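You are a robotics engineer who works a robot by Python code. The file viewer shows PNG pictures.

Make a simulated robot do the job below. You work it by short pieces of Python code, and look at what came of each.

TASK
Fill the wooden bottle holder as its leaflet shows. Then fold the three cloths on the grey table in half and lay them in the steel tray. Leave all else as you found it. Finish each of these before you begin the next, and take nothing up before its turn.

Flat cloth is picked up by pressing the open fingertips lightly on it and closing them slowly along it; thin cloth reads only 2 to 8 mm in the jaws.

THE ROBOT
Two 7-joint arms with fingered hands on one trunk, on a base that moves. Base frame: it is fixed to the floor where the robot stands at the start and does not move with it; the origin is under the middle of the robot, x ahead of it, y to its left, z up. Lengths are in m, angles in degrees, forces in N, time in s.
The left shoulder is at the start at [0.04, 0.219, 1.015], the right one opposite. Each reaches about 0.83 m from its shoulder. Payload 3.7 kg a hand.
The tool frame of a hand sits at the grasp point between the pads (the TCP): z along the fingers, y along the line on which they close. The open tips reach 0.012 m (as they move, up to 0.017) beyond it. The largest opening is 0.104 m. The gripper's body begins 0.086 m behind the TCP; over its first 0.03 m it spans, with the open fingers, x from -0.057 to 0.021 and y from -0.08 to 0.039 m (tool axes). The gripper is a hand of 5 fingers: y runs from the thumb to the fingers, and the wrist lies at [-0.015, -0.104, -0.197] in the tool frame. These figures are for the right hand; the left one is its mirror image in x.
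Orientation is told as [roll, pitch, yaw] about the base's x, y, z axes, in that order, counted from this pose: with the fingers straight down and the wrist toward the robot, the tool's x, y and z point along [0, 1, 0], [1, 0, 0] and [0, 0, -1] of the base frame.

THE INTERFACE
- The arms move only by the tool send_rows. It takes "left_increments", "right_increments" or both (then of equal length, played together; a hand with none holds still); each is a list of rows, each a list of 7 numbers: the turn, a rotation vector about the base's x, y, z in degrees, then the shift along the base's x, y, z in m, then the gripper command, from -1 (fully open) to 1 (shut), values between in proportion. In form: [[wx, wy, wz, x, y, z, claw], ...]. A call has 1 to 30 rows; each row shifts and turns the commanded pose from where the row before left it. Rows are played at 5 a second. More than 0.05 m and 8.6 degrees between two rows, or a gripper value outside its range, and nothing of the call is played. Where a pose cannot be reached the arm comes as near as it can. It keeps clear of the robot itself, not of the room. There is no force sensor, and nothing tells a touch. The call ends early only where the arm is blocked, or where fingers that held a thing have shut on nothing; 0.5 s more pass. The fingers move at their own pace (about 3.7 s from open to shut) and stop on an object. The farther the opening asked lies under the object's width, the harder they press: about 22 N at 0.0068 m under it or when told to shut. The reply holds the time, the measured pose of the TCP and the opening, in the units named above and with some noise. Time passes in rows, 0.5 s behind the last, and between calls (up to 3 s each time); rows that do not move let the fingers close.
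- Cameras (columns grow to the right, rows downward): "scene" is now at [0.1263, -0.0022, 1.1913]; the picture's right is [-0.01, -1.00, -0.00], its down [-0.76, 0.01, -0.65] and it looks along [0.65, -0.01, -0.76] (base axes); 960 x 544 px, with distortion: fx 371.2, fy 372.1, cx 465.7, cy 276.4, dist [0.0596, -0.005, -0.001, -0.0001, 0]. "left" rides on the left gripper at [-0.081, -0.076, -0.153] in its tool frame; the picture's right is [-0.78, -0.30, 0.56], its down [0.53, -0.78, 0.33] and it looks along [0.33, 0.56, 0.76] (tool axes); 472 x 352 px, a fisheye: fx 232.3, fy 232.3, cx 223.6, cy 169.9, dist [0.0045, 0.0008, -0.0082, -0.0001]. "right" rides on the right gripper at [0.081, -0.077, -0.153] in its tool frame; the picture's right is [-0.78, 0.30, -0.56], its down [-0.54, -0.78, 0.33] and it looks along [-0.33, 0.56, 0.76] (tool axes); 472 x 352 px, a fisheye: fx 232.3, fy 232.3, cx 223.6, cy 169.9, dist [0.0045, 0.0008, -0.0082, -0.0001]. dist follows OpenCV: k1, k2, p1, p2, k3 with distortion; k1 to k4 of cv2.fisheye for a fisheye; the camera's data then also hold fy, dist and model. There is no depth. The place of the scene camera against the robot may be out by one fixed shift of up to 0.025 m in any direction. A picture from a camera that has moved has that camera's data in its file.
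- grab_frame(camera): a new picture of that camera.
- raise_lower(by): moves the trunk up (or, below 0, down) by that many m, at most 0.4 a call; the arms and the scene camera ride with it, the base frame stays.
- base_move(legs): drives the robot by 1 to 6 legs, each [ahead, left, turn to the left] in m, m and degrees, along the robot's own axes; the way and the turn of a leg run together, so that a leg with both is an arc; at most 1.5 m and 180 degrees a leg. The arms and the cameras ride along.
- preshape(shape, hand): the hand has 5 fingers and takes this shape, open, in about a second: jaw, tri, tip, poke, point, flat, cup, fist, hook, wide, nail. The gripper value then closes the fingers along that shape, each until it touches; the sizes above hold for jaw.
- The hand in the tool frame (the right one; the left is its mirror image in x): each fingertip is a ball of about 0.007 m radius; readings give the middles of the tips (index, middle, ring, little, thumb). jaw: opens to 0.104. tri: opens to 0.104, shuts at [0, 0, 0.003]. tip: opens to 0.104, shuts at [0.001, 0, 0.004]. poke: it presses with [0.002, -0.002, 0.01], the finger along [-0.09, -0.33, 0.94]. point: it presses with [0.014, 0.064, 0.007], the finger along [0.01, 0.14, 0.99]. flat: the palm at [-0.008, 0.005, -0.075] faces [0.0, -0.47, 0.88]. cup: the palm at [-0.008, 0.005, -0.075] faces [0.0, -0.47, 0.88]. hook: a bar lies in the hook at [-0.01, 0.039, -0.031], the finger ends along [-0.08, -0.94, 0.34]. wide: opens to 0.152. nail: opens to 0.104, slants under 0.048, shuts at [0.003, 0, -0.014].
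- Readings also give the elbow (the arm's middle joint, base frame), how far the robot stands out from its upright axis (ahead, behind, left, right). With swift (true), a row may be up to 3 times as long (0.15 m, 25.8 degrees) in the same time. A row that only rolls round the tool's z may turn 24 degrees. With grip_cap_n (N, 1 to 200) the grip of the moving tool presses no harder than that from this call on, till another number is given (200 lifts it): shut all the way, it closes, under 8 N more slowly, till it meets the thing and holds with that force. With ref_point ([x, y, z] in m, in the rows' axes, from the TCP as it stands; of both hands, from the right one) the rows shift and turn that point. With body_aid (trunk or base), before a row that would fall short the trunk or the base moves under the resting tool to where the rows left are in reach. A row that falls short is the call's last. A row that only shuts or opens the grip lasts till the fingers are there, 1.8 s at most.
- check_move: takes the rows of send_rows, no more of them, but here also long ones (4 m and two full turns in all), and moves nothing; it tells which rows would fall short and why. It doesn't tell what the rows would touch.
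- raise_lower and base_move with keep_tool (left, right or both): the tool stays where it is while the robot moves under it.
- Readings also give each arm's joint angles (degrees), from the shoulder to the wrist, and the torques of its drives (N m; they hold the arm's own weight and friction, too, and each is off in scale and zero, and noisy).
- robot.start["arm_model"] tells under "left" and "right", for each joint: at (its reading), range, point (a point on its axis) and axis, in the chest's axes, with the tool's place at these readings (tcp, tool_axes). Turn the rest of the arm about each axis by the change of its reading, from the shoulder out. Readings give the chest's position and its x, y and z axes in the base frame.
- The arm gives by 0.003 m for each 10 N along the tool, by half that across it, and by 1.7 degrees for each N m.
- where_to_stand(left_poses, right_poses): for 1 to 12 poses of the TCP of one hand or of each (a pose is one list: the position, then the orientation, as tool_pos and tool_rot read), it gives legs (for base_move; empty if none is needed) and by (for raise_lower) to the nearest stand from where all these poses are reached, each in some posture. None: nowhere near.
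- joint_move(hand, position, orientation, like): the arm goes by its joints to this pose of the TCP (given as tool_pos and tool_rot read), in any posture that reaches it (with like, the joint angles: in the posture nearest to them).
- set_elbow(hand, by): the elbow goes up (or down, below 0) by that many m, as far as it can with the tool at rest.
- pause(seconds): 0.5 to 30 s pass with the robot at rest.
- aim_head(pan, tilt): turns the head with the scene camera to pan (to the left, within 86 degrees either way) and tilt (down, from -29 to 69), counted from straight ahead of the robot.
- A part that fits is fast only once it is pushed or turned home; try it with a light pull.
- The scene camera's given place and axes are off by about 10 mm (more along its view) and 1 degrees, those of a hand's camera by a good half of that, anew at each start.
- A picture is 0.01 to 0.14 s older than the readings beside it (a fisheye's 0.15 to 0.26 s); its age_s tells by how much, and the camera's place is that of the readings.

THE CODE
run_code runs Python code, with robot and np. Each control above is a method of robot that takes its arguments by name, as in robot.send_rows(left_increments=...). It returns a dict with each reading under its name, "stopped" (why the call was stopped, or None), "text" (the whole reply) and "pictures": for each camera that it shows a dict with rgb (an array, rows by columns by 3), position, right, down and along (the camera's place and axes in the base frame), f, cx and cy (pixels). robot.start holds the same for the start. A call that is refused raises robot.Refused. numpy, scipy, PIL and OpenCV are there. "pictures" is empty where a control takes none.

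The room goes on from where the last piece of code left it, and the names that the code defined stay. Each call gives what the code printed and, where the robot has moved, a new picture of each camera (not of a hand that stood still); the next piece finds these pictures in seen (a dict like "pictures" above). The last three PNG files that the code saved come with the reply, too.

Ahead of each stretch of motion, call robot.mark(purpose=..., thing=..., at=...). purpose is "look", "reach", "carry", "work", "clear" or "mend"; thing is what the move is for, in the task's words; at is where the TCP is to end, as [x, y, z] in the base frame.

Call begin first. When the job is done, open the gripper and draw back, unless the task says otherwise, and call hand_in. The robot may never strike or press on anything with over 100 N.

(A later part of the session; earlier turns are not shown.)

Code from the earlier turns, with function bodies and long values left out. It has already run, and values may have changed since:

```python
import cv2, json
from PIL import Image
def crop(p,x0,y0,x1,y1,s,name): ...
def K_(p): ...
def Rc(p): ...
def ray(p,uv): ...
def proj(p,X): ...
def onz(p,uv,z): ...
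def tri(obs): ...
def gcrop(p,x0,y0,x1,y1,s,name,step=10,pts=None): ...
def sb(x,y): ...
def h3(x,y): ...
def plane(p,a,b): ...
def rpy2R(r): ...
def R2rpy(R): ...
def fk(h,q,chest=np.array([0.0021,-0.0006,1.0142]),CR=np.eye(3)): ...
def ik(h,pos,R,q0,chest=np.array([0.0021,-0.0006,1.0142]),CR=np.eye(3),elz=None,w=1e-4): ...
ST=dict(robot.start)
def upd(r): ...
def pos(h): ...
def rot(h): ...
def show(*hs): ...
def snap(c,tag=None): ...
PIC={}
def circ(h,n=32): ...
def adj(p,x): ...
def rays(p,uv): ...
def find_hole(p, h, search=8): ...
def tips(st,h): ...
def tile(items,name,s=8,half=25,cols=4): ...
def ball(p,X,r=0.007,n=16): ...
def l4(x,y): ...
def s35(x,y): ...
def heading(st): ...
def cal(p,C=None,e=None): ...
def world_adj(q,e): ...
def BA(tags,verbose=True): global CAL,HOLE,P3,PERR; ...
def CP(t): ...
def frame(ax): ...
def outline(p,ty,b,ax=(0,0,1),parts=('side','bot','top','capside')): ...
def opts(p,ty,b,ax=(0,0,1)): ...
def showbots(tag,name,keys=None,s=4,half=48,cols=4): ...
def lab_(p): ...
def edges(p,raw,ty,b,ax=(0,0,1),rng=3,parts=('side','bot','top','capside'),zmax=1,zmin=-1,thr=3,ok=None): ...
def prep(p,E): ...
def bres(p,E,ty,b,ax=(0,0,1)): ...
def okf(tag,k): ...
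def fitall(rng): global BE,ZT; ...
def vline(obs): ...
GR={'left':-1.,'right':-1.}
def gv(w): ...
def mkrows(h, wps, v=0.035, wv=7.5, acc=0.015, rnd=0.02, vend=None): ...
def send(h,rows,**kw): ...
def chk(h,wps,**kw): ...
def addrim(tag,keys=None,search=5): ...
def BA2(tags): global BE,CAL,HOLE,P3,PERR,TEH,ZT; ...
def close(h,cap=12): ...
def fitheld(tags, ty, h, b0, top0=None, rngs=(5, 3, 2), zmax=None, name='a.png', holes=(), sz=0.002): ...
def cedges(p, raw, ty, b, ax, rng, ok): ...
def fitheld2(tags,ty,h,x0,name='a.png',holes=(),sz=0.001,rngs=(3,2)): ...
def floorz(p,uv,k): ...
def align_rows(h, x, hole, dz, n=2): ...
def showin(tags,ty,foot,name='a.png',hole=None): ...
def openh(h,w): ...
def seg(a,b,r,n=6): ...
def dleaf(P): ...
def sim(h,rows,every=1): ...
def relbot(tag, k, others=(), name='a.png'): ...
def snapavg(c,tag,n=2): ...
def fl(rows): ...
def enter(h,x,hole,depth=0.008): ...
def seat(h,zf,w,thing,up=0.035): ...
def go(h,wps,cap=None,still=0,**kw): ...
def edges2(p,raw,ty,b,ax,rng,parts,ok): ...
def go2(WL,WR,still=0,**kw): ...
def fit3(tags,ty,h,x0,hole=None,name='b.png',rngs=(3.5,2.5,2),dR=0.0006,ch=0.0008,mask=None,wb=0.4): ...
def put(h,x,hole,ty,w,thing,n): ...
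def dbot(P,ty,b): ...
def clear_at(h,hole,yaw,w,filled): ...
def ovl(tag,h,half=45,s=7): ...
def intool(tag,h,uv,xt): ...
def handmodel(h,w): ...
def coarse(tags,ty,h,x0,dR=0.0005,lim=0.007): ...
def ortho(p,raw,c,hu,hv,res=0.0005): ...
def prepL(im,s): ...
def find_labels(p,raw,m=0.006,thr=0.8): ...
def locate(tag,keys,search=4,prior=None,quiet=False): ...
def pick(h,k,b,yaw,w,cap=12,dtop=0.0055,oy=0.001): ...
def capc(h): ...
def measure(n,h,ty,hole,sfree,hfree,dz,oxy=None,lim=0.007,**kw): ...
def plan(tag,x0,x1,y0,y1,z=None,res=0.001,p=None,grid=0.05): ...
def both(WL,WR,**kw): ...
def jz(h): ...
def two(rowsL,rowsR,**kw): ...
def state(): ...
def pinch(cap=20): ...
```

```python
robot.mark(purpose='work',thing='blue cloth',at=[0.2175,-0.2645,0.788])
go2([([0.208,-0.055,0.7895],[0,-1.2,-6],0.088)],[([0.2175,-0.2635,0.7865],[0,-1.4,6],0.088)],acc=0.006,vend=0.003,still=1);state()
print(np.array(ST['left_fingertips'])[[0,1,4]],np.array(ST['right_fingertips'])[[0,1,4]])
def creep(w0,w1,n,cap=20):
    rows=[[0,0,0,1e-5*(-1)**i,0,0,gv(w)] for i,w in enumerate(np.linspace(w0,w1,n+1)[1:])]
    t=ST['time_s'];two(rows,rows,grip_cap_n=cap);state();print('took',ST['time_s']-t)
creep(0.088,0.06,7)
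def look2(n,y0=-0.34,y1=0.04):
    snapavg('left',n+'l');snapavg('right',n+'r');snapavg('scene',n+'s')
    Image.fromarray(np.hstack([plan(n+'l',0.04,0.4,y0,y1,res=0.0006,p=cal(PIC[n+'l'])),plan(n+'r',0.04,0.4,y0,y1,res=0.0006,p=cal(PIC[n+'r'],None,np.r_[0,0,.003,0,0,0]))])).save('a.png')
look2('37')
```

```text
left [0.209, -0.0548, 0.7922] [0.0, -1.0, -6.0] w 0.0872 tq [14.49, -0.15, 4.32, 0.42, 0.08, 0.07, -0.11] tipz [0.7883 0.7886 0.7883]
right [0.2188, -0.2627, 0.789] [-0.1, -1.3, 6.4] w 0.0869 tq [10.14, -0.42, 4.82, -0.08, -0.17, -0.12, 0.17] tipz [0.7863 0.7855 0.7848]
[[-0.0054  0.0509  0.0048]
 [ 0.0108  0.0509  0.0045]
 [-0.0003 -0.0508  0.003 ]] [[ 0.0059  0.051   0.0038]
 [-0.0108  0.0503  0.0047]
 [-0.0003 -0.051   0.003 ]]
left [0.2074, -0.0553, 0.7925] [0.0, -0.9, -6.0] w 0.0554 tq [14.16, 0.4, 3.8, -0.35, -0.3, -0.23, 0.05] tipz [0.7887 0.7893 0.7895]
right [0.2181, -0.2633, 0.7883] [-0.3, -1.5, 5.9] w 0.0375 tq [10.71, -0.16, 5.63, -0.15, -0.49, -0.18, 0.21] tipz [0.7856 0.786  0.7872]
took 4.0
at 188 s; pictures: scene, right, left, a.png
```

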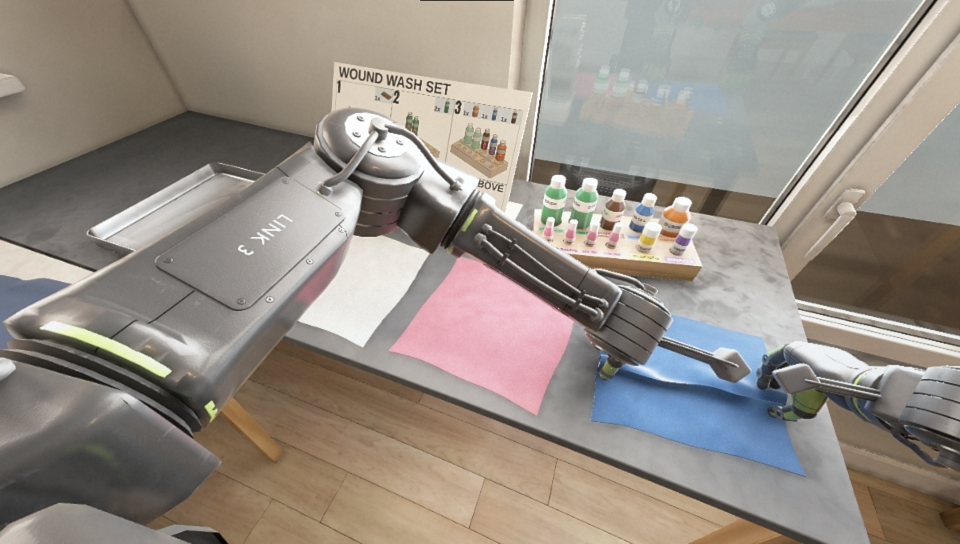

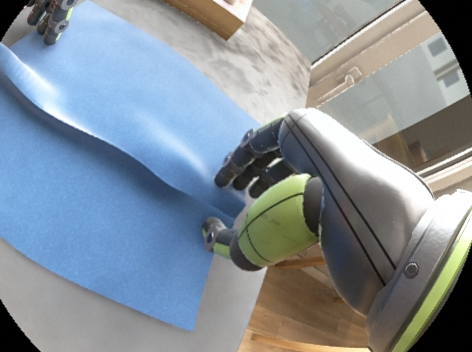

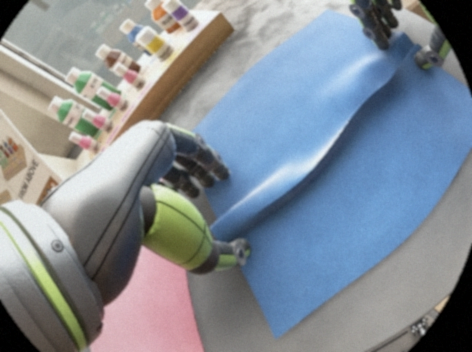

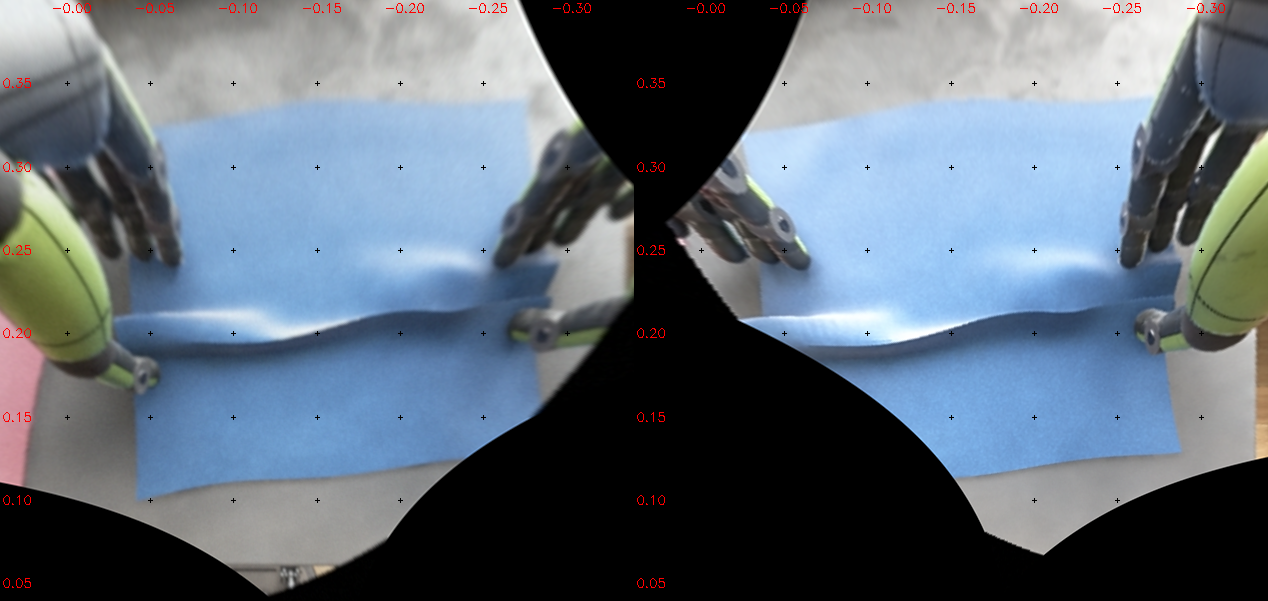

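```python
robot.mark(purpose='mend',thing='blue cloth',at=[0.234,-0.2635,0.80])
two([[0,0,0,0,0,0.007,gv(0.058)],[0,0,0,0,0,0.007,gv(0.06)],[0,0,0,0.002,0,0,gv(0.064)],[0,0,0,0,0,0,gv(0.064)]],[[0,0,0,0,0,0.007,gv(0.045)],[0,0,0,0.002,0,0.009,gv(0.05)],[0,0,0,0.008,0,0,gv(0.06)],[0,0,0,0.003,0,0,gv(0.064)]])
state();look2('38');print(tips(ST,'left'),tips(ST,'right'))
```

```text
left [0.2108, -0.0549, 0.8033] [0.1, -1.1, -6.0] w 0.0637 tq [16.46, -0.08, 6.43, 0.22, -0.56, -0.19, 0.05] tipz [0.8001 0.7997 0.7998]
right [0.2307, -0.2638, 0.8028] [-0.4, -1.6, 5.9] w 0.0632 tq [12.51, -0.28, 6.93, -0.24, -0.69, -0.35, 0.3] tipz [0.8002 0.7997 0.7992]
[[ 0.2492 -0.0647  0.8001]
 [ 0.2509 -0.0491  0.7997]
 [ 0.2532 -0.0317  0.8046]
 [ 0.2565 -0.017   0.8159]
 [ 0.1708 -0.0507  0.7998]] [[ 0.2697 -0.2535  0.8002]
 [ 0.2715 -0.2704  0.7997]
 [ 0.2718 -0.2865  0.804 ]
 [ 0.2761 -0.3028  0.8169]
 [ 0.1911 -0.2678  0.7992]]
at 189 s; pictures: scene, right, left, a.png
```

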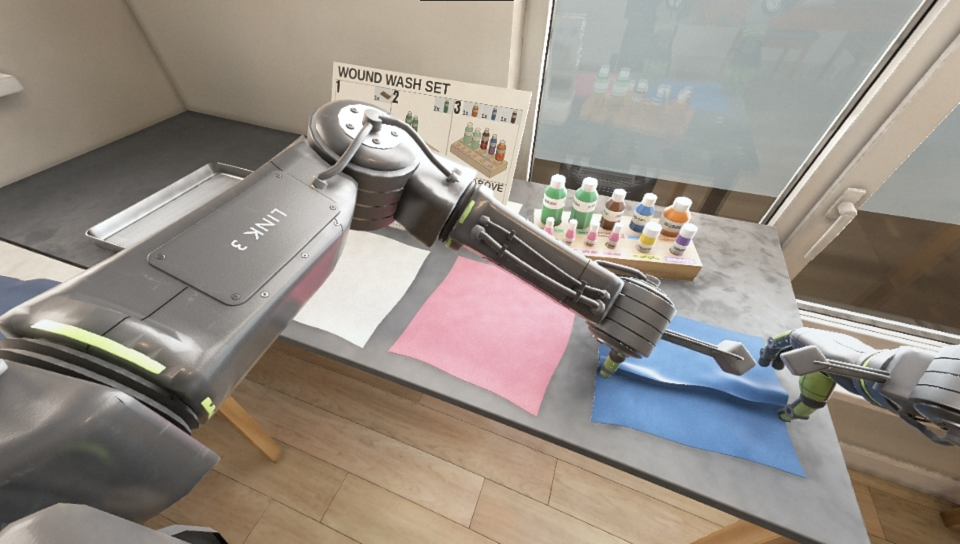

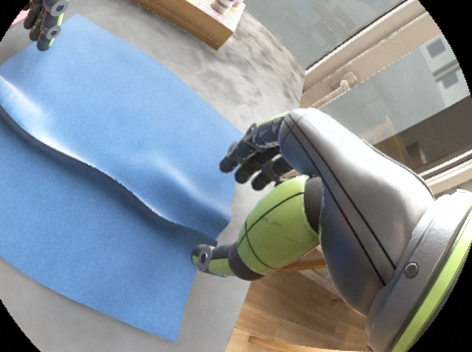

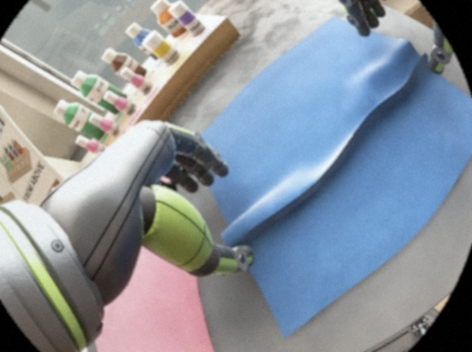

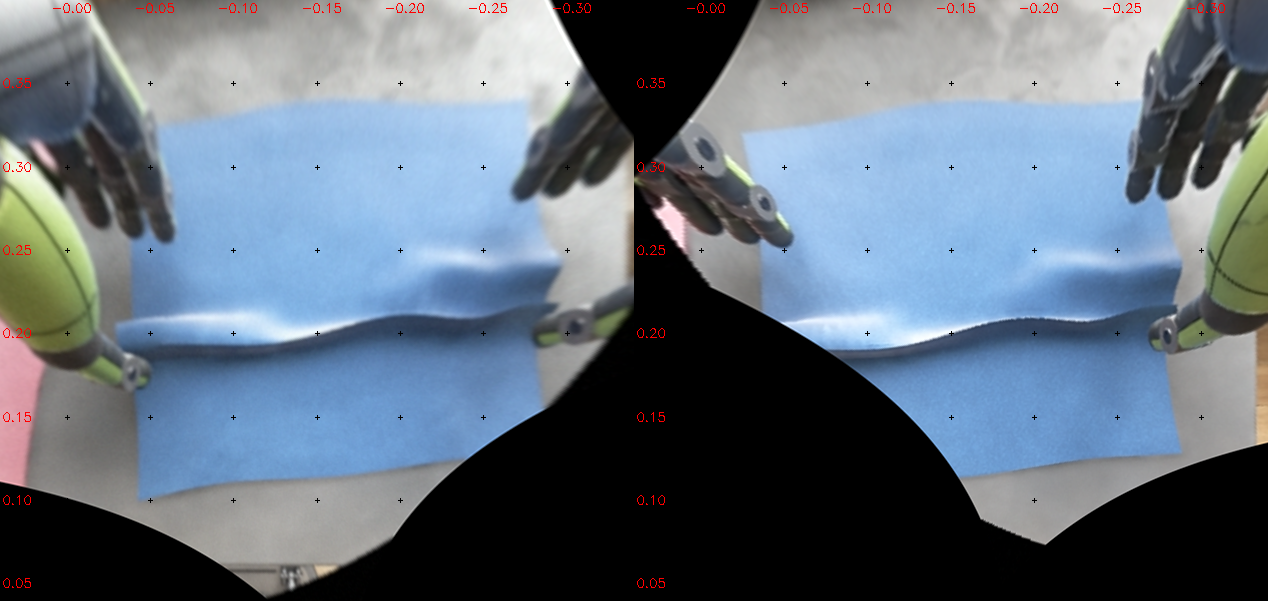

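```python
robot.mark(purpose='work',thing='blue cloth',at=[0.266,-0.262,0.788])
go2([([0.213,-0.056,0.790],[0,-1.1,-6],0.067)],[([0.2325,-0.2625,0.7862],[0,-1.4,6],0.067)],acc=0.006,vend=0.003);state()
def gather(w0,w1,cap=20,dw=0.004):
    n=int(round((w0-w1)/dw));ws=np.linspace(w0,w1,n+1)[1:];d=(w0-w1)/n/2;out={}
    for h in('left','right'):
        y=rot(h)[:,1].copy();y[2]=0;y/=np.linalg.norm(y);out[h]=[[0,0,0,*(y*d),gv(w)] for w in ws]
    t=ST['time_s'];two(out['left'],out['right'],grip_cap_n=cap);state();print('took',ST['time_s']-t)
    for h in('left','right'):print(h,tips(ST,h)[[0,1,4]].round(4).tolist())
gather(0.067,0.027);look2('39')
```

```text
left [0.2121, -0.0558, 0.7926] [-0.4, -1.1, -6.0] w 0.0667 tq [14.01, 0.79, 4.59, 0.19, -0.2, -0.02, -0.08] tipz [0.79   0.7894 0.7887]
right [0.233, -0.2616, 0.7896] [0.2, -1.3, 5.9] w 0.0675 tq [10.62, -0.97, 4.59, -0.73, -0.27, -0.27, 0.17] tipz [0.7867 0.7863 0.7855]
left [0.2328, -0.0574, 0.7912] [-0.2, -1.5, -6.0] w 0.0203 tq [14.68, 0.06, 5.27, 0.31, 0.01, 0.07, -0.09] tipz [0.7886 0.7885 0.7904]
right [0.2523, -0.2599, 0.7875] [0.2, -1.5, 5.8] w 0.0224 tq [12.26, -0.99, 6.04, -0.81, -0.48, -0.43, 0.24] tipz [0.7858 0.7848 0.7879]
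took 2.5
left [[0.2461, -0.0647, 0.7886], [0.2511, -0.0487, 0.7885], [0.226, -0.0573, 0.7904]]
right [[0.2657, -0.2524, 0.7858], [0.2722, -0.2688, 0.7848], [0.2461, -0.2595, 0.7879]]
at 193 s; pictures: scene, right, left, a.png
```

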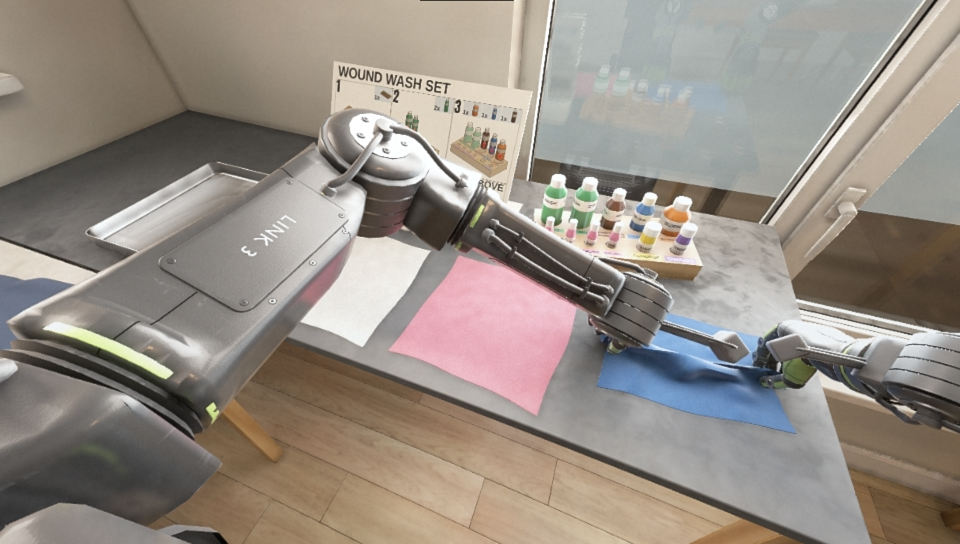

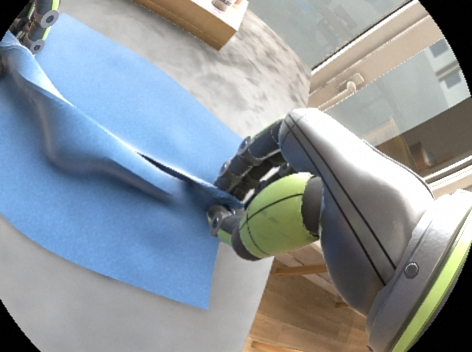

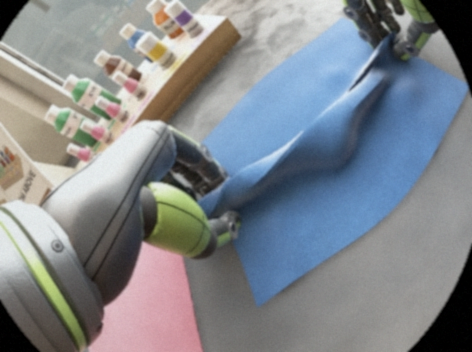

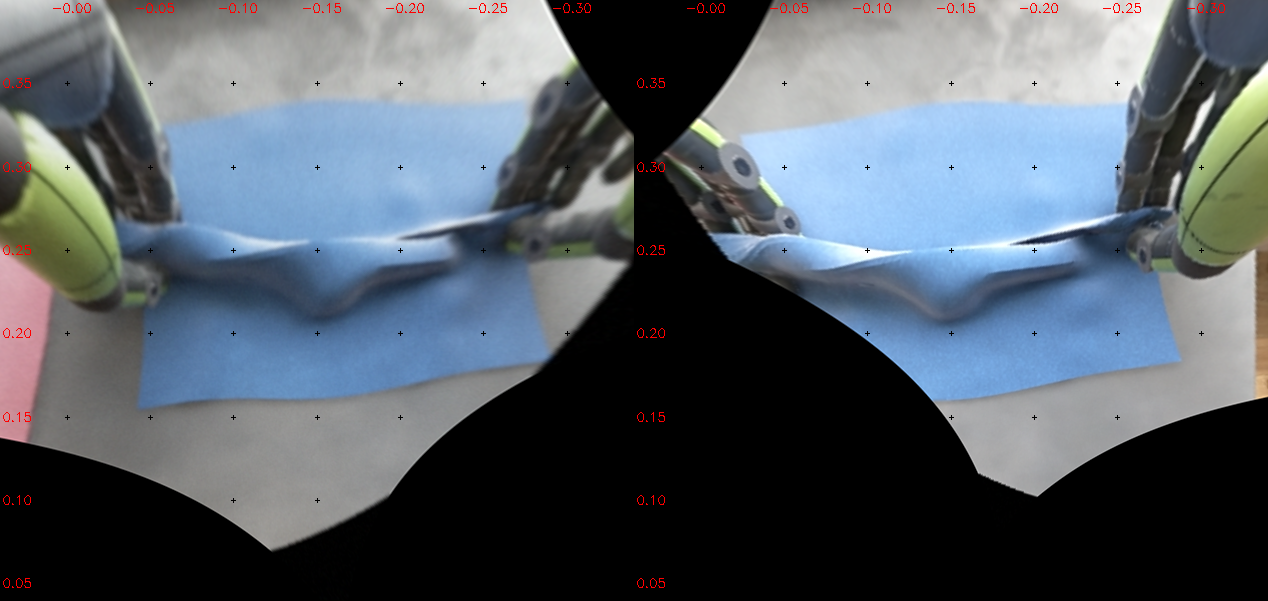

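```python
robot.mark(purpose='mend',thing='blue cloth',at=[0.213,-0.264,0.788])
def stroke(wl,wr,n,dz=(0,0),cap=20,k=0.5):
    out={}
    for h,(w0,w1),z in zip(('left','right'),(wl,wr),dz):
        y=rot(h)[:,1].copy();y[2]=0;y/=np.linalg.norm(y);ws=np.linspace(w0,w1,n+1)[1:]
        out[h]=[[0,0,0,*(y*(w0-w1)/n*k+[0,0,z*(i==0)]),gv(w)] for i,w in enumerate(ws)]
    t=ST['time_s'];two(out['left'],out['right'],grip_cap_n=cap);state();print('took',ST['time_s']-t)
    for h in('left','right'):print(h,tips(ST,h)[[0,1,4]].round(4).tolist())
stroke((0.024,0.095),(0.024,0.104),19,dz=(0,-0.0006));look2('40')
```

```text
left [0.1965, -0.0538, 0.7915] [-0.3, -1.5, -6.0] w 0.0967 tq [14.69, 0.4, 4.76, 0.3, -0.18, 0.09, -0.09] tipz [0.7893 0.7888 0.7887]
right [0.2134, -0.2636, 0.7879] [0.2, -1.3, 5.8] w 0.095 tq [10.1, -0.3, 4.68, -0.47, -0.18, -0.18, 0.17] tipz [0.7856 0.7847 0.7852]
took 4.600000000000023
left [[0.25, -0.0656, 0.7893], [0.2552, -0.049, 0.7888], [0.1379, -0.047, 0.7887]]
right [[0.27, -0.2516, 0.7856], [0.2743, -0.2686, 0.7847], [0.1546, -0.2685, 0.7852]]
at 198 s; pictures: scene, right, left, a.png
```

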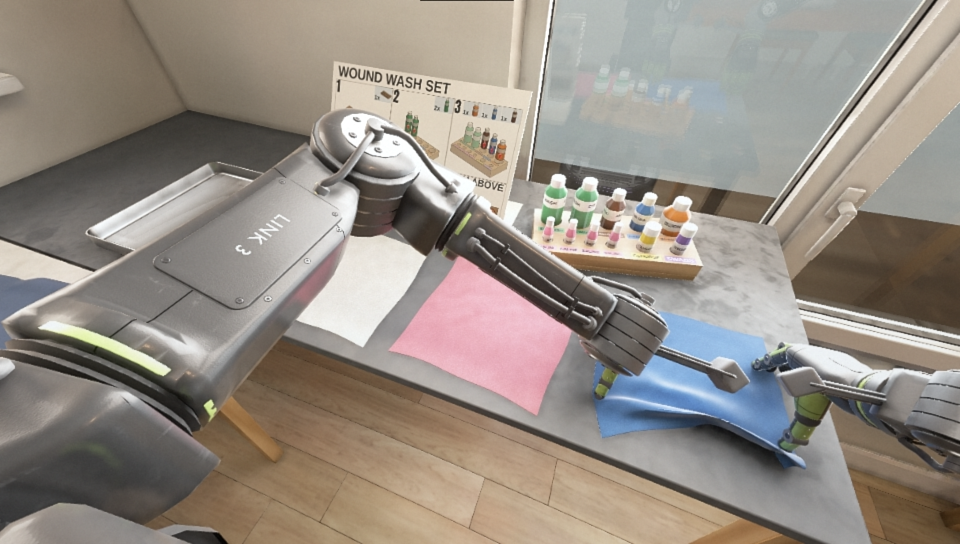

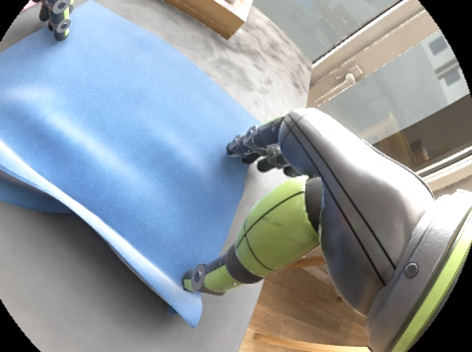

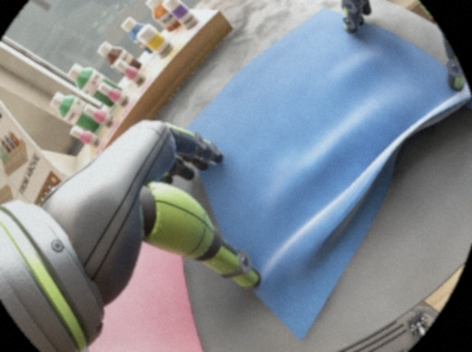

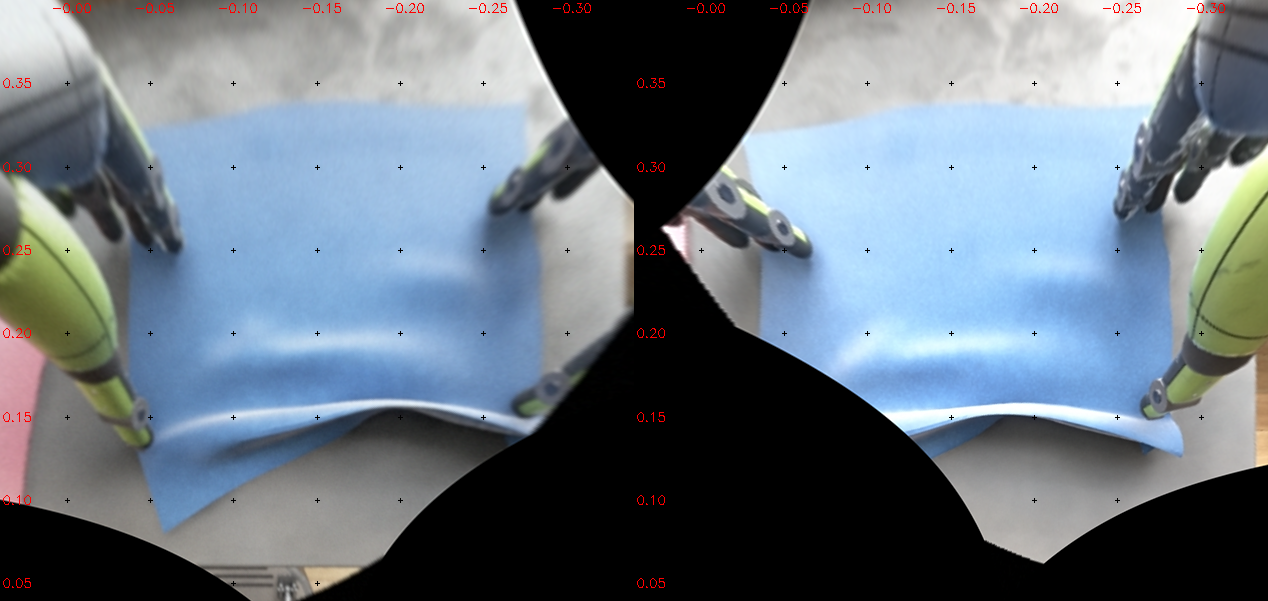

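```python
robot.mark(purpose='mend',thing='blue cloth',at=[0.2145,-0.262,0.788])
go2([(pos('left')+[0,0,0.013],None,0.094),([0.2005,-0.055,0.805],[0,-2,-6],0.036)],[(pos('right')+[0,0,0.013],None,0.1),([0.2145,-0.262,0.802],[0,-2,6],0.036)],acc=0.008,v=0.008) if 0 else None
two([[0,0,0,0,0,0.008,gv(0.095)],[0,-0.5,0,0.002,0,0.007,gv(0.095)],[0,0,0,0.002,-0.001,0,gv(0.036)],[0,0,0,0,0,0,gv(0.036)]],[[0,0,0,0,0,0.008,-1],[0,-0.7,0,0.001,0.001,0.007,-1],[0,0,0,0,0.001,0,gv(0.036)],[0,0,0,0,0,0,gv(0.036)]])
if max(ST['left_grip_width'],ST['right_grip_width'])>0.04: upd(robot.pause(seconds=0.8))
state();look2('41')
```

```text
left [0.2002, -0.0548, 0.805] [0.0, -1.7, -6.1] w 0.0362 tq [16.89, 0.76, 5.81, 0.24, -0.57, -0.05, 0.0] tipz [0.8024 0.8018 0.8017]
right [0.2139, -0.2618, 0.8008] [0.2, -2.0, 6.2] w 0.0343 tq [11.63, -0.8, 6.66, -0.33, -0.57, -0.37, 0.2] tipz [0.7976 0.7977 0.7961]
at 200 s; pictures: scene, right, left, a.png
```

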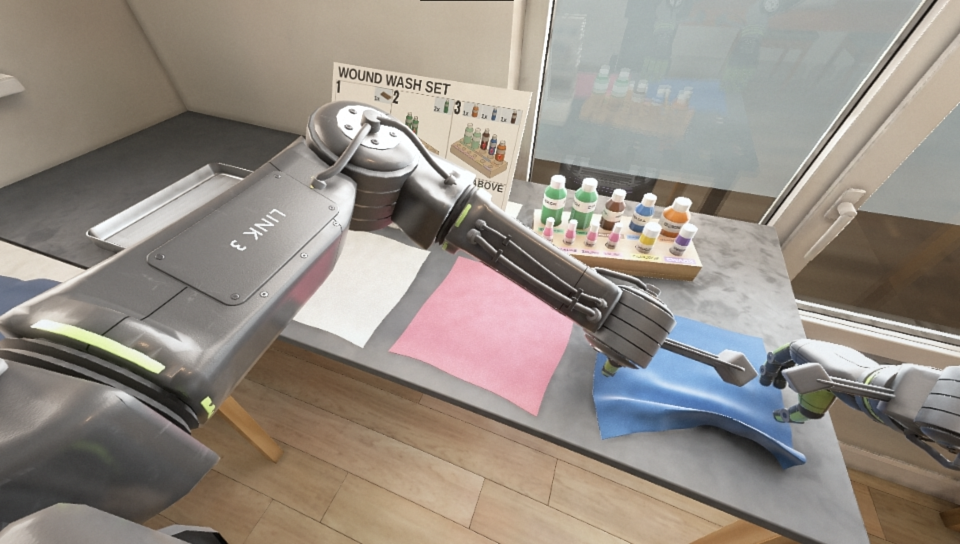

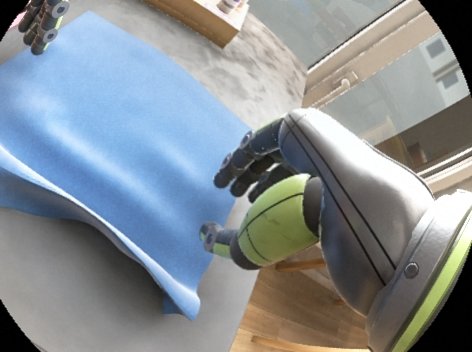

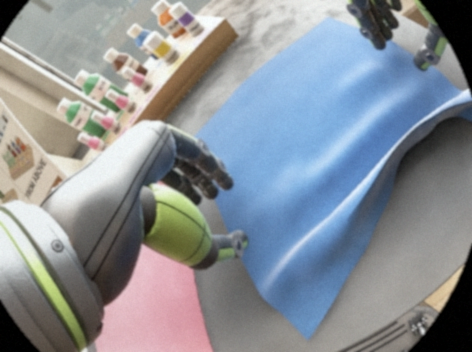

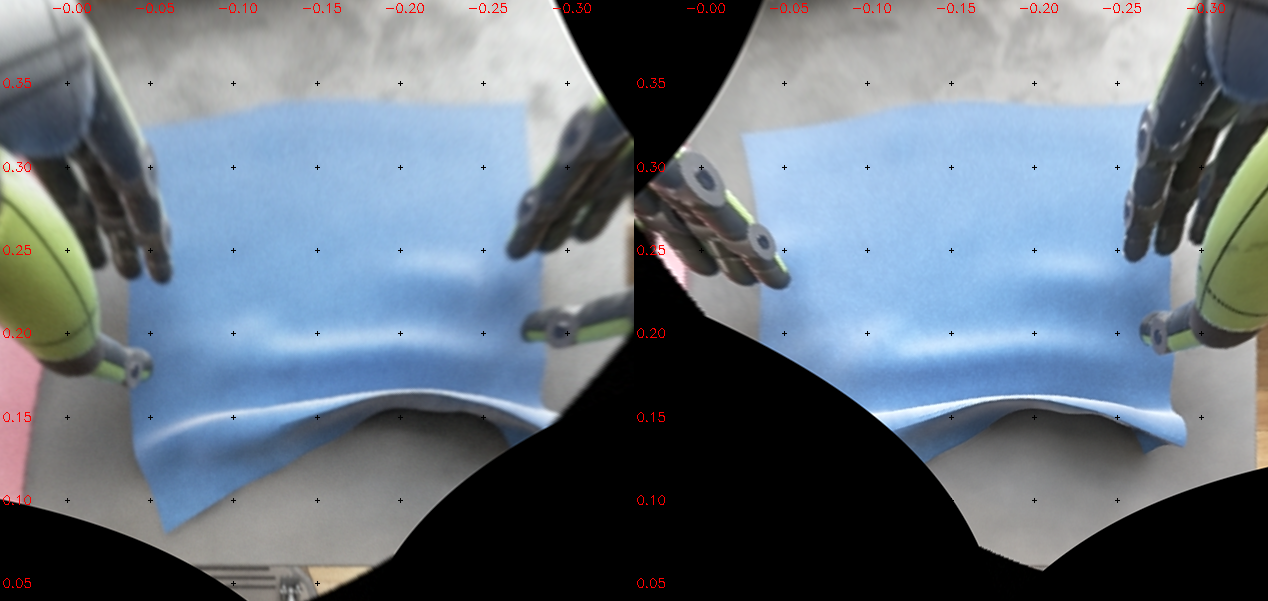

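```python
robot.mark(purpose='work',thing='blue cloth',at=[0.23,-0.261,0.788])
go2([([0.2005,-0.055,0.790],[0,-1.7,-6],0.036)],[([0.2145,-0.2615,0.7865],[0,-1.5,6],0.036)],acc=0.006,vend=0.003);state()
stroke((0.036,0.012),(0.036,0.012),6)
two([[0,0,0,0.002,0,0,1],[0,0,0,0.002,0,0,1],[0,0,0,0,0,0,1]],[[0,0,0,0.002,0,0,1],[0,0,0,0.002,0,0,1],[0,0,0,0,0,0,1]]);state()
print(np.array(ST['left_fingertips']),np.array(ST['right_fingertips']));look2('42')
```

```text
left [0.2002, -0.0557, 0.7936] [0.0, -1.5, -6.1] w 0.0365 tq [14.92, 0.61, 3.8, -0.01, -0.4, -0.07, -0.04] tipz [0.7909 0.7904 0.7896]
right [0.2144, -0.2609, 0.7897] [0.1, -1.4, 6.3] w 0.0351 tq [10.04, -1.28, 4.85, -0.55, -0.18, -0.42, 0.16] tipz [0.7854 0.7863 0.7866]
left [0.2136, -0.0562, 0.7909] [0.0, -1.6, -6.0] w 0.0175 tq [15.31, 0.06, 5.41, 0.0, -0.23, -0.21, -0.06] tipz [0.7903 0.7905 0.7921]
right [0.2262, -0.2597, 0.7885] [0.1, -1.5, 6.3] w 0.0103 tq [10.97, -0.12, 5.4, -0.82, -0.41, -0.04, 0.15] tipz [0.7846 0.7854 0.7885]
took 1.6999999999999886
left [[0.2193, -0.0615, 0.7903], [0.2239, -0.0464, 0.7905], [0.2053, -0.0568, 0.7921]]
right [[0.2359, -0.2528, 0.7846], [0.2387, -0.2693, 0.7854], [0.2219, -0.2582, 0.7885]]
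left [0.2158, -0.0564, 0.7923] [-0.1, -1.7, -6.2] w 0.0011 tq [15.24, 0.62, 4.27, -0.23, -0.23, -0.28, -0.03] tipz [0.7881 0.7899 0.7907]
right [0.2298, -0.2599, 0.7891] [0.1, -1.4, 6.3] w 0.003 tq [11.62, -0.63, 5.78, -1.18, -0.63, -0.22, 0.16] tipz [0.786  0.7862 0.7878]
[[-0.0091  0.0033  0.0043]
 [ 0.0116  0.0021  0.0024]
 [ 0.0274 -0.0006  0.0002]
 [ 0.0435  0.0013 -0.0118]
 [-0.0006 -0.0064  0.0014]] [[ 0.0079  0.0072  0.0033]
 [-0.0108  0.0078  0.0031]
 [-0.0278  0.0038  0.0005]
 [-0.0426  0.0059 -0.012 ]
 [ 0.0009 -0.0035  0.0012]]
at 204 s; pictures: scene, right, left, a.png
```

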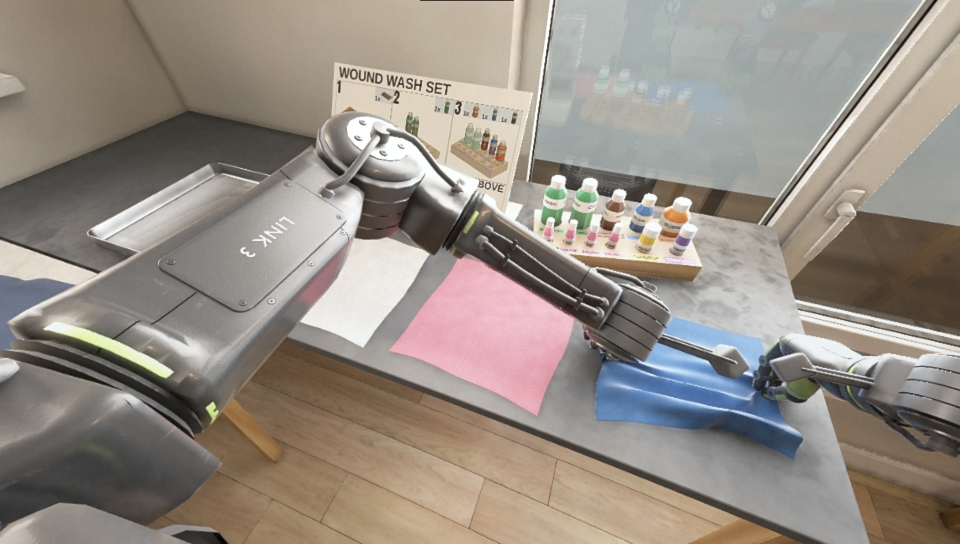

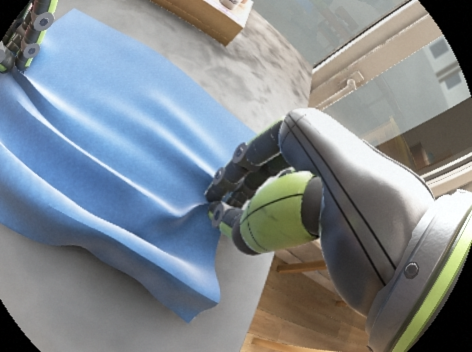

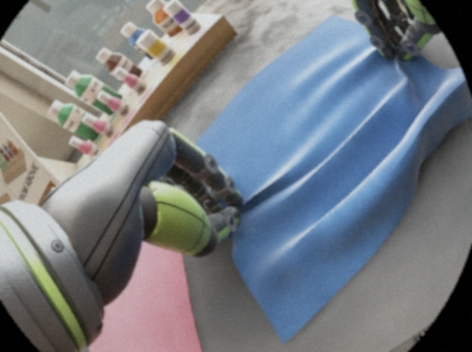

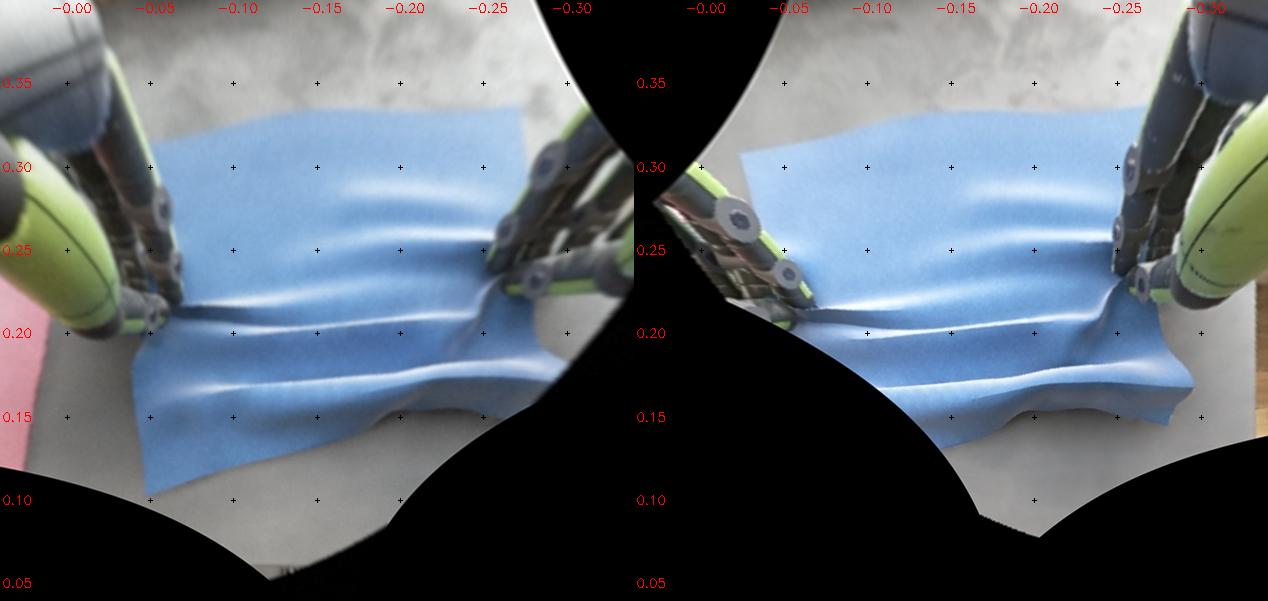

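```python
rows=[[0,0,0,0,0,d,1] for d in(0.005,0.008,0.01,0.01,0.007,0)]
two(rows,rows);state();look2('43');crop(PIC['43s'],540,280,860,500,4,'b.png')
```

```text
left [0.2164, -0.0564, 0.8295] [0.1, -1.7, -6.1] w 0.0 tq [16.77, 0.61, 6.06, -0.61, -0.59, -0.17, -0.02] tipz [0.8247 0.8268 0.829 ]
right [0.2306, -0.2606, 0.8267] [0.1, -1.4, 6.2] w 0.0003 tq [12.53, -1.28, 6.34, -0.88, -0.62, -0.39, 0.2] tipz [0.8235 0.8238 0.8255]
at 206 s; pictures: scene, right, left, a.png, b.png
```

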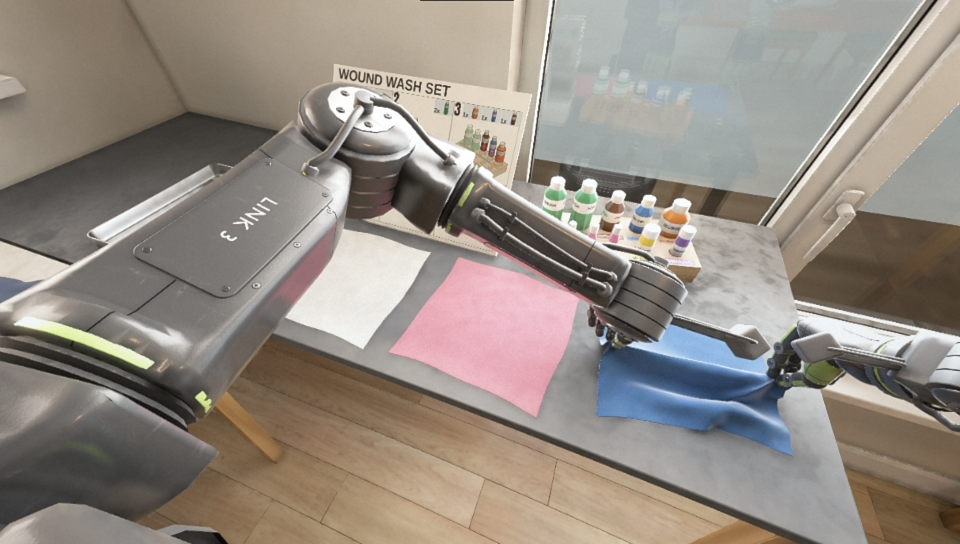

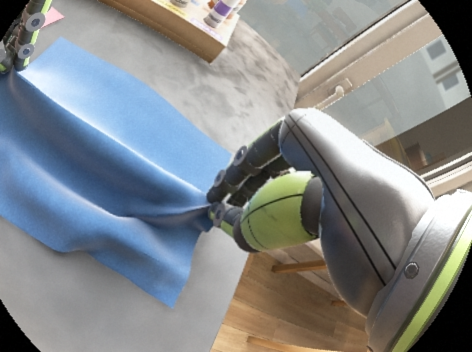

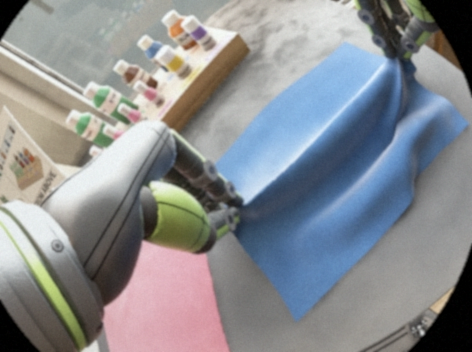

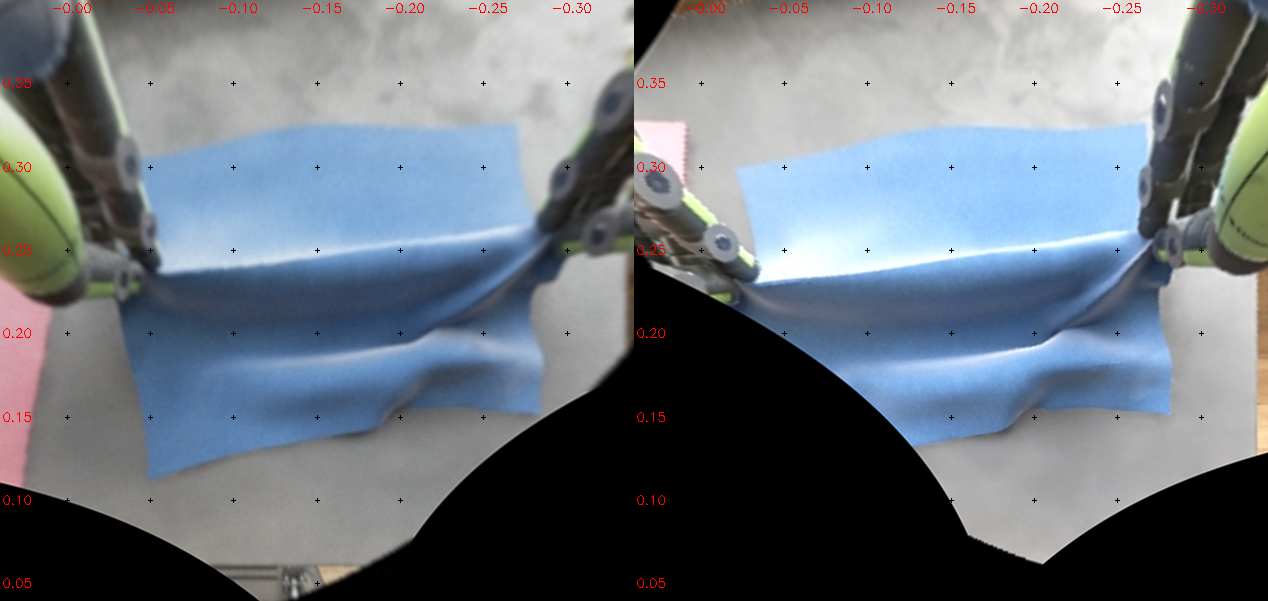

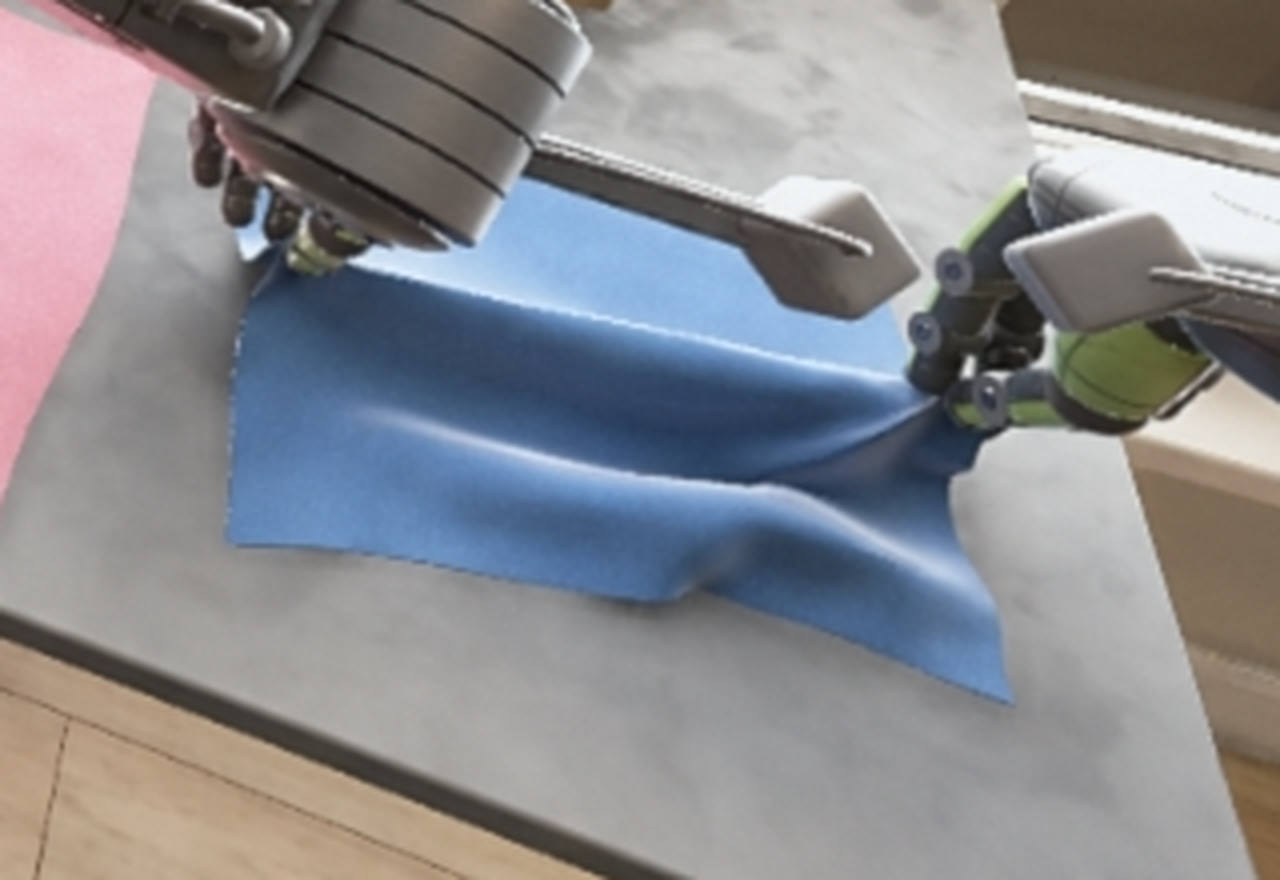

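```python
robot.mark(purpose='work',thing='blue cloth',at=[0.223,-0.261,0.93])
go2([([0.222,-0.0565,0.932],)],[([0.223,-0.261,0.929],)],v=0.018,acc=0.008,still=2);state()
snapavg('left','44l');snapavg('right','44r');snapavg('scene','44s')
def vplan(tag,x,y0,y1,z0,z1,p=None,res=0.0005):
    p=p or CP(tag);zs=np.arange(z1,z0,-res);ys=np.arange(y1,y0,-res);Y,Z=np.meshgrid(ys,zs);P=np.stack([np.full(Y.shape,x),Y,Z],-1).reshape(-1,3)
    U=proj(p,P).reshape(*Y.shape,2).astype(np.float32);im=cv2.remap(PIC[tag]['rgb'],U[...,0],U[...,1],cv2.INTER_CUBIC)
    for z in np.arange(np.ceil(z0/.02)*.02,z1,.02):
        r=int((z1-z)/res);cv2.putText(im,'%.2f'%z,(2,r+4),0,0.42,(255,0,0),1)
        for y in np.arange(np.ceil(y0/.05)*.05,y1,.05):cv2.drawMarker(im,(int((y1-y)/res),r),(0,0,0),0,5,1)
    for y in np.arange(np.ceil(y0/.05)*.05,y1,.05):cv2.putText(im,'%.2f'%y,(int((y1-y)/res)-16,12),0,0.42,(255,0,0),1)
    return im
Image.fromarray(np.vstack([np.hstack([vplan('44l',0.22,-0.33,0.01,0.77,0.96,cal(PIC['44l'])),vplan('44r',0.22,-0.33,0.01,0.77,0.96,cal(PIC['44r'],None,np.r_[0,0,.003,0,0,0]))]),np.hstack([vplan('44s',0.22,-0.33,0.01,0.77,0.96)]*2)])).save('a.png')
```

```text
left [0.2217, -0.0563, 0.9328] [0.0, -1.7, -6.0] w 0.0 tq [16.89, 1.04, 6.4, -0.4, -0.58, 0.02, -0.09] tipz [0.928  0.93   0.9323]
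right [0.2229, -0.2614, 0.9285] [0.0, -1.5, 6.1] w 0.0003 tq [11.55, -2.71, 6.71, -1.67, -0.64, -0.56, 0.22] tipz [0.9249 0.9249 0.9273]
at 209 s; pictures: scene, right, left, a.png
```

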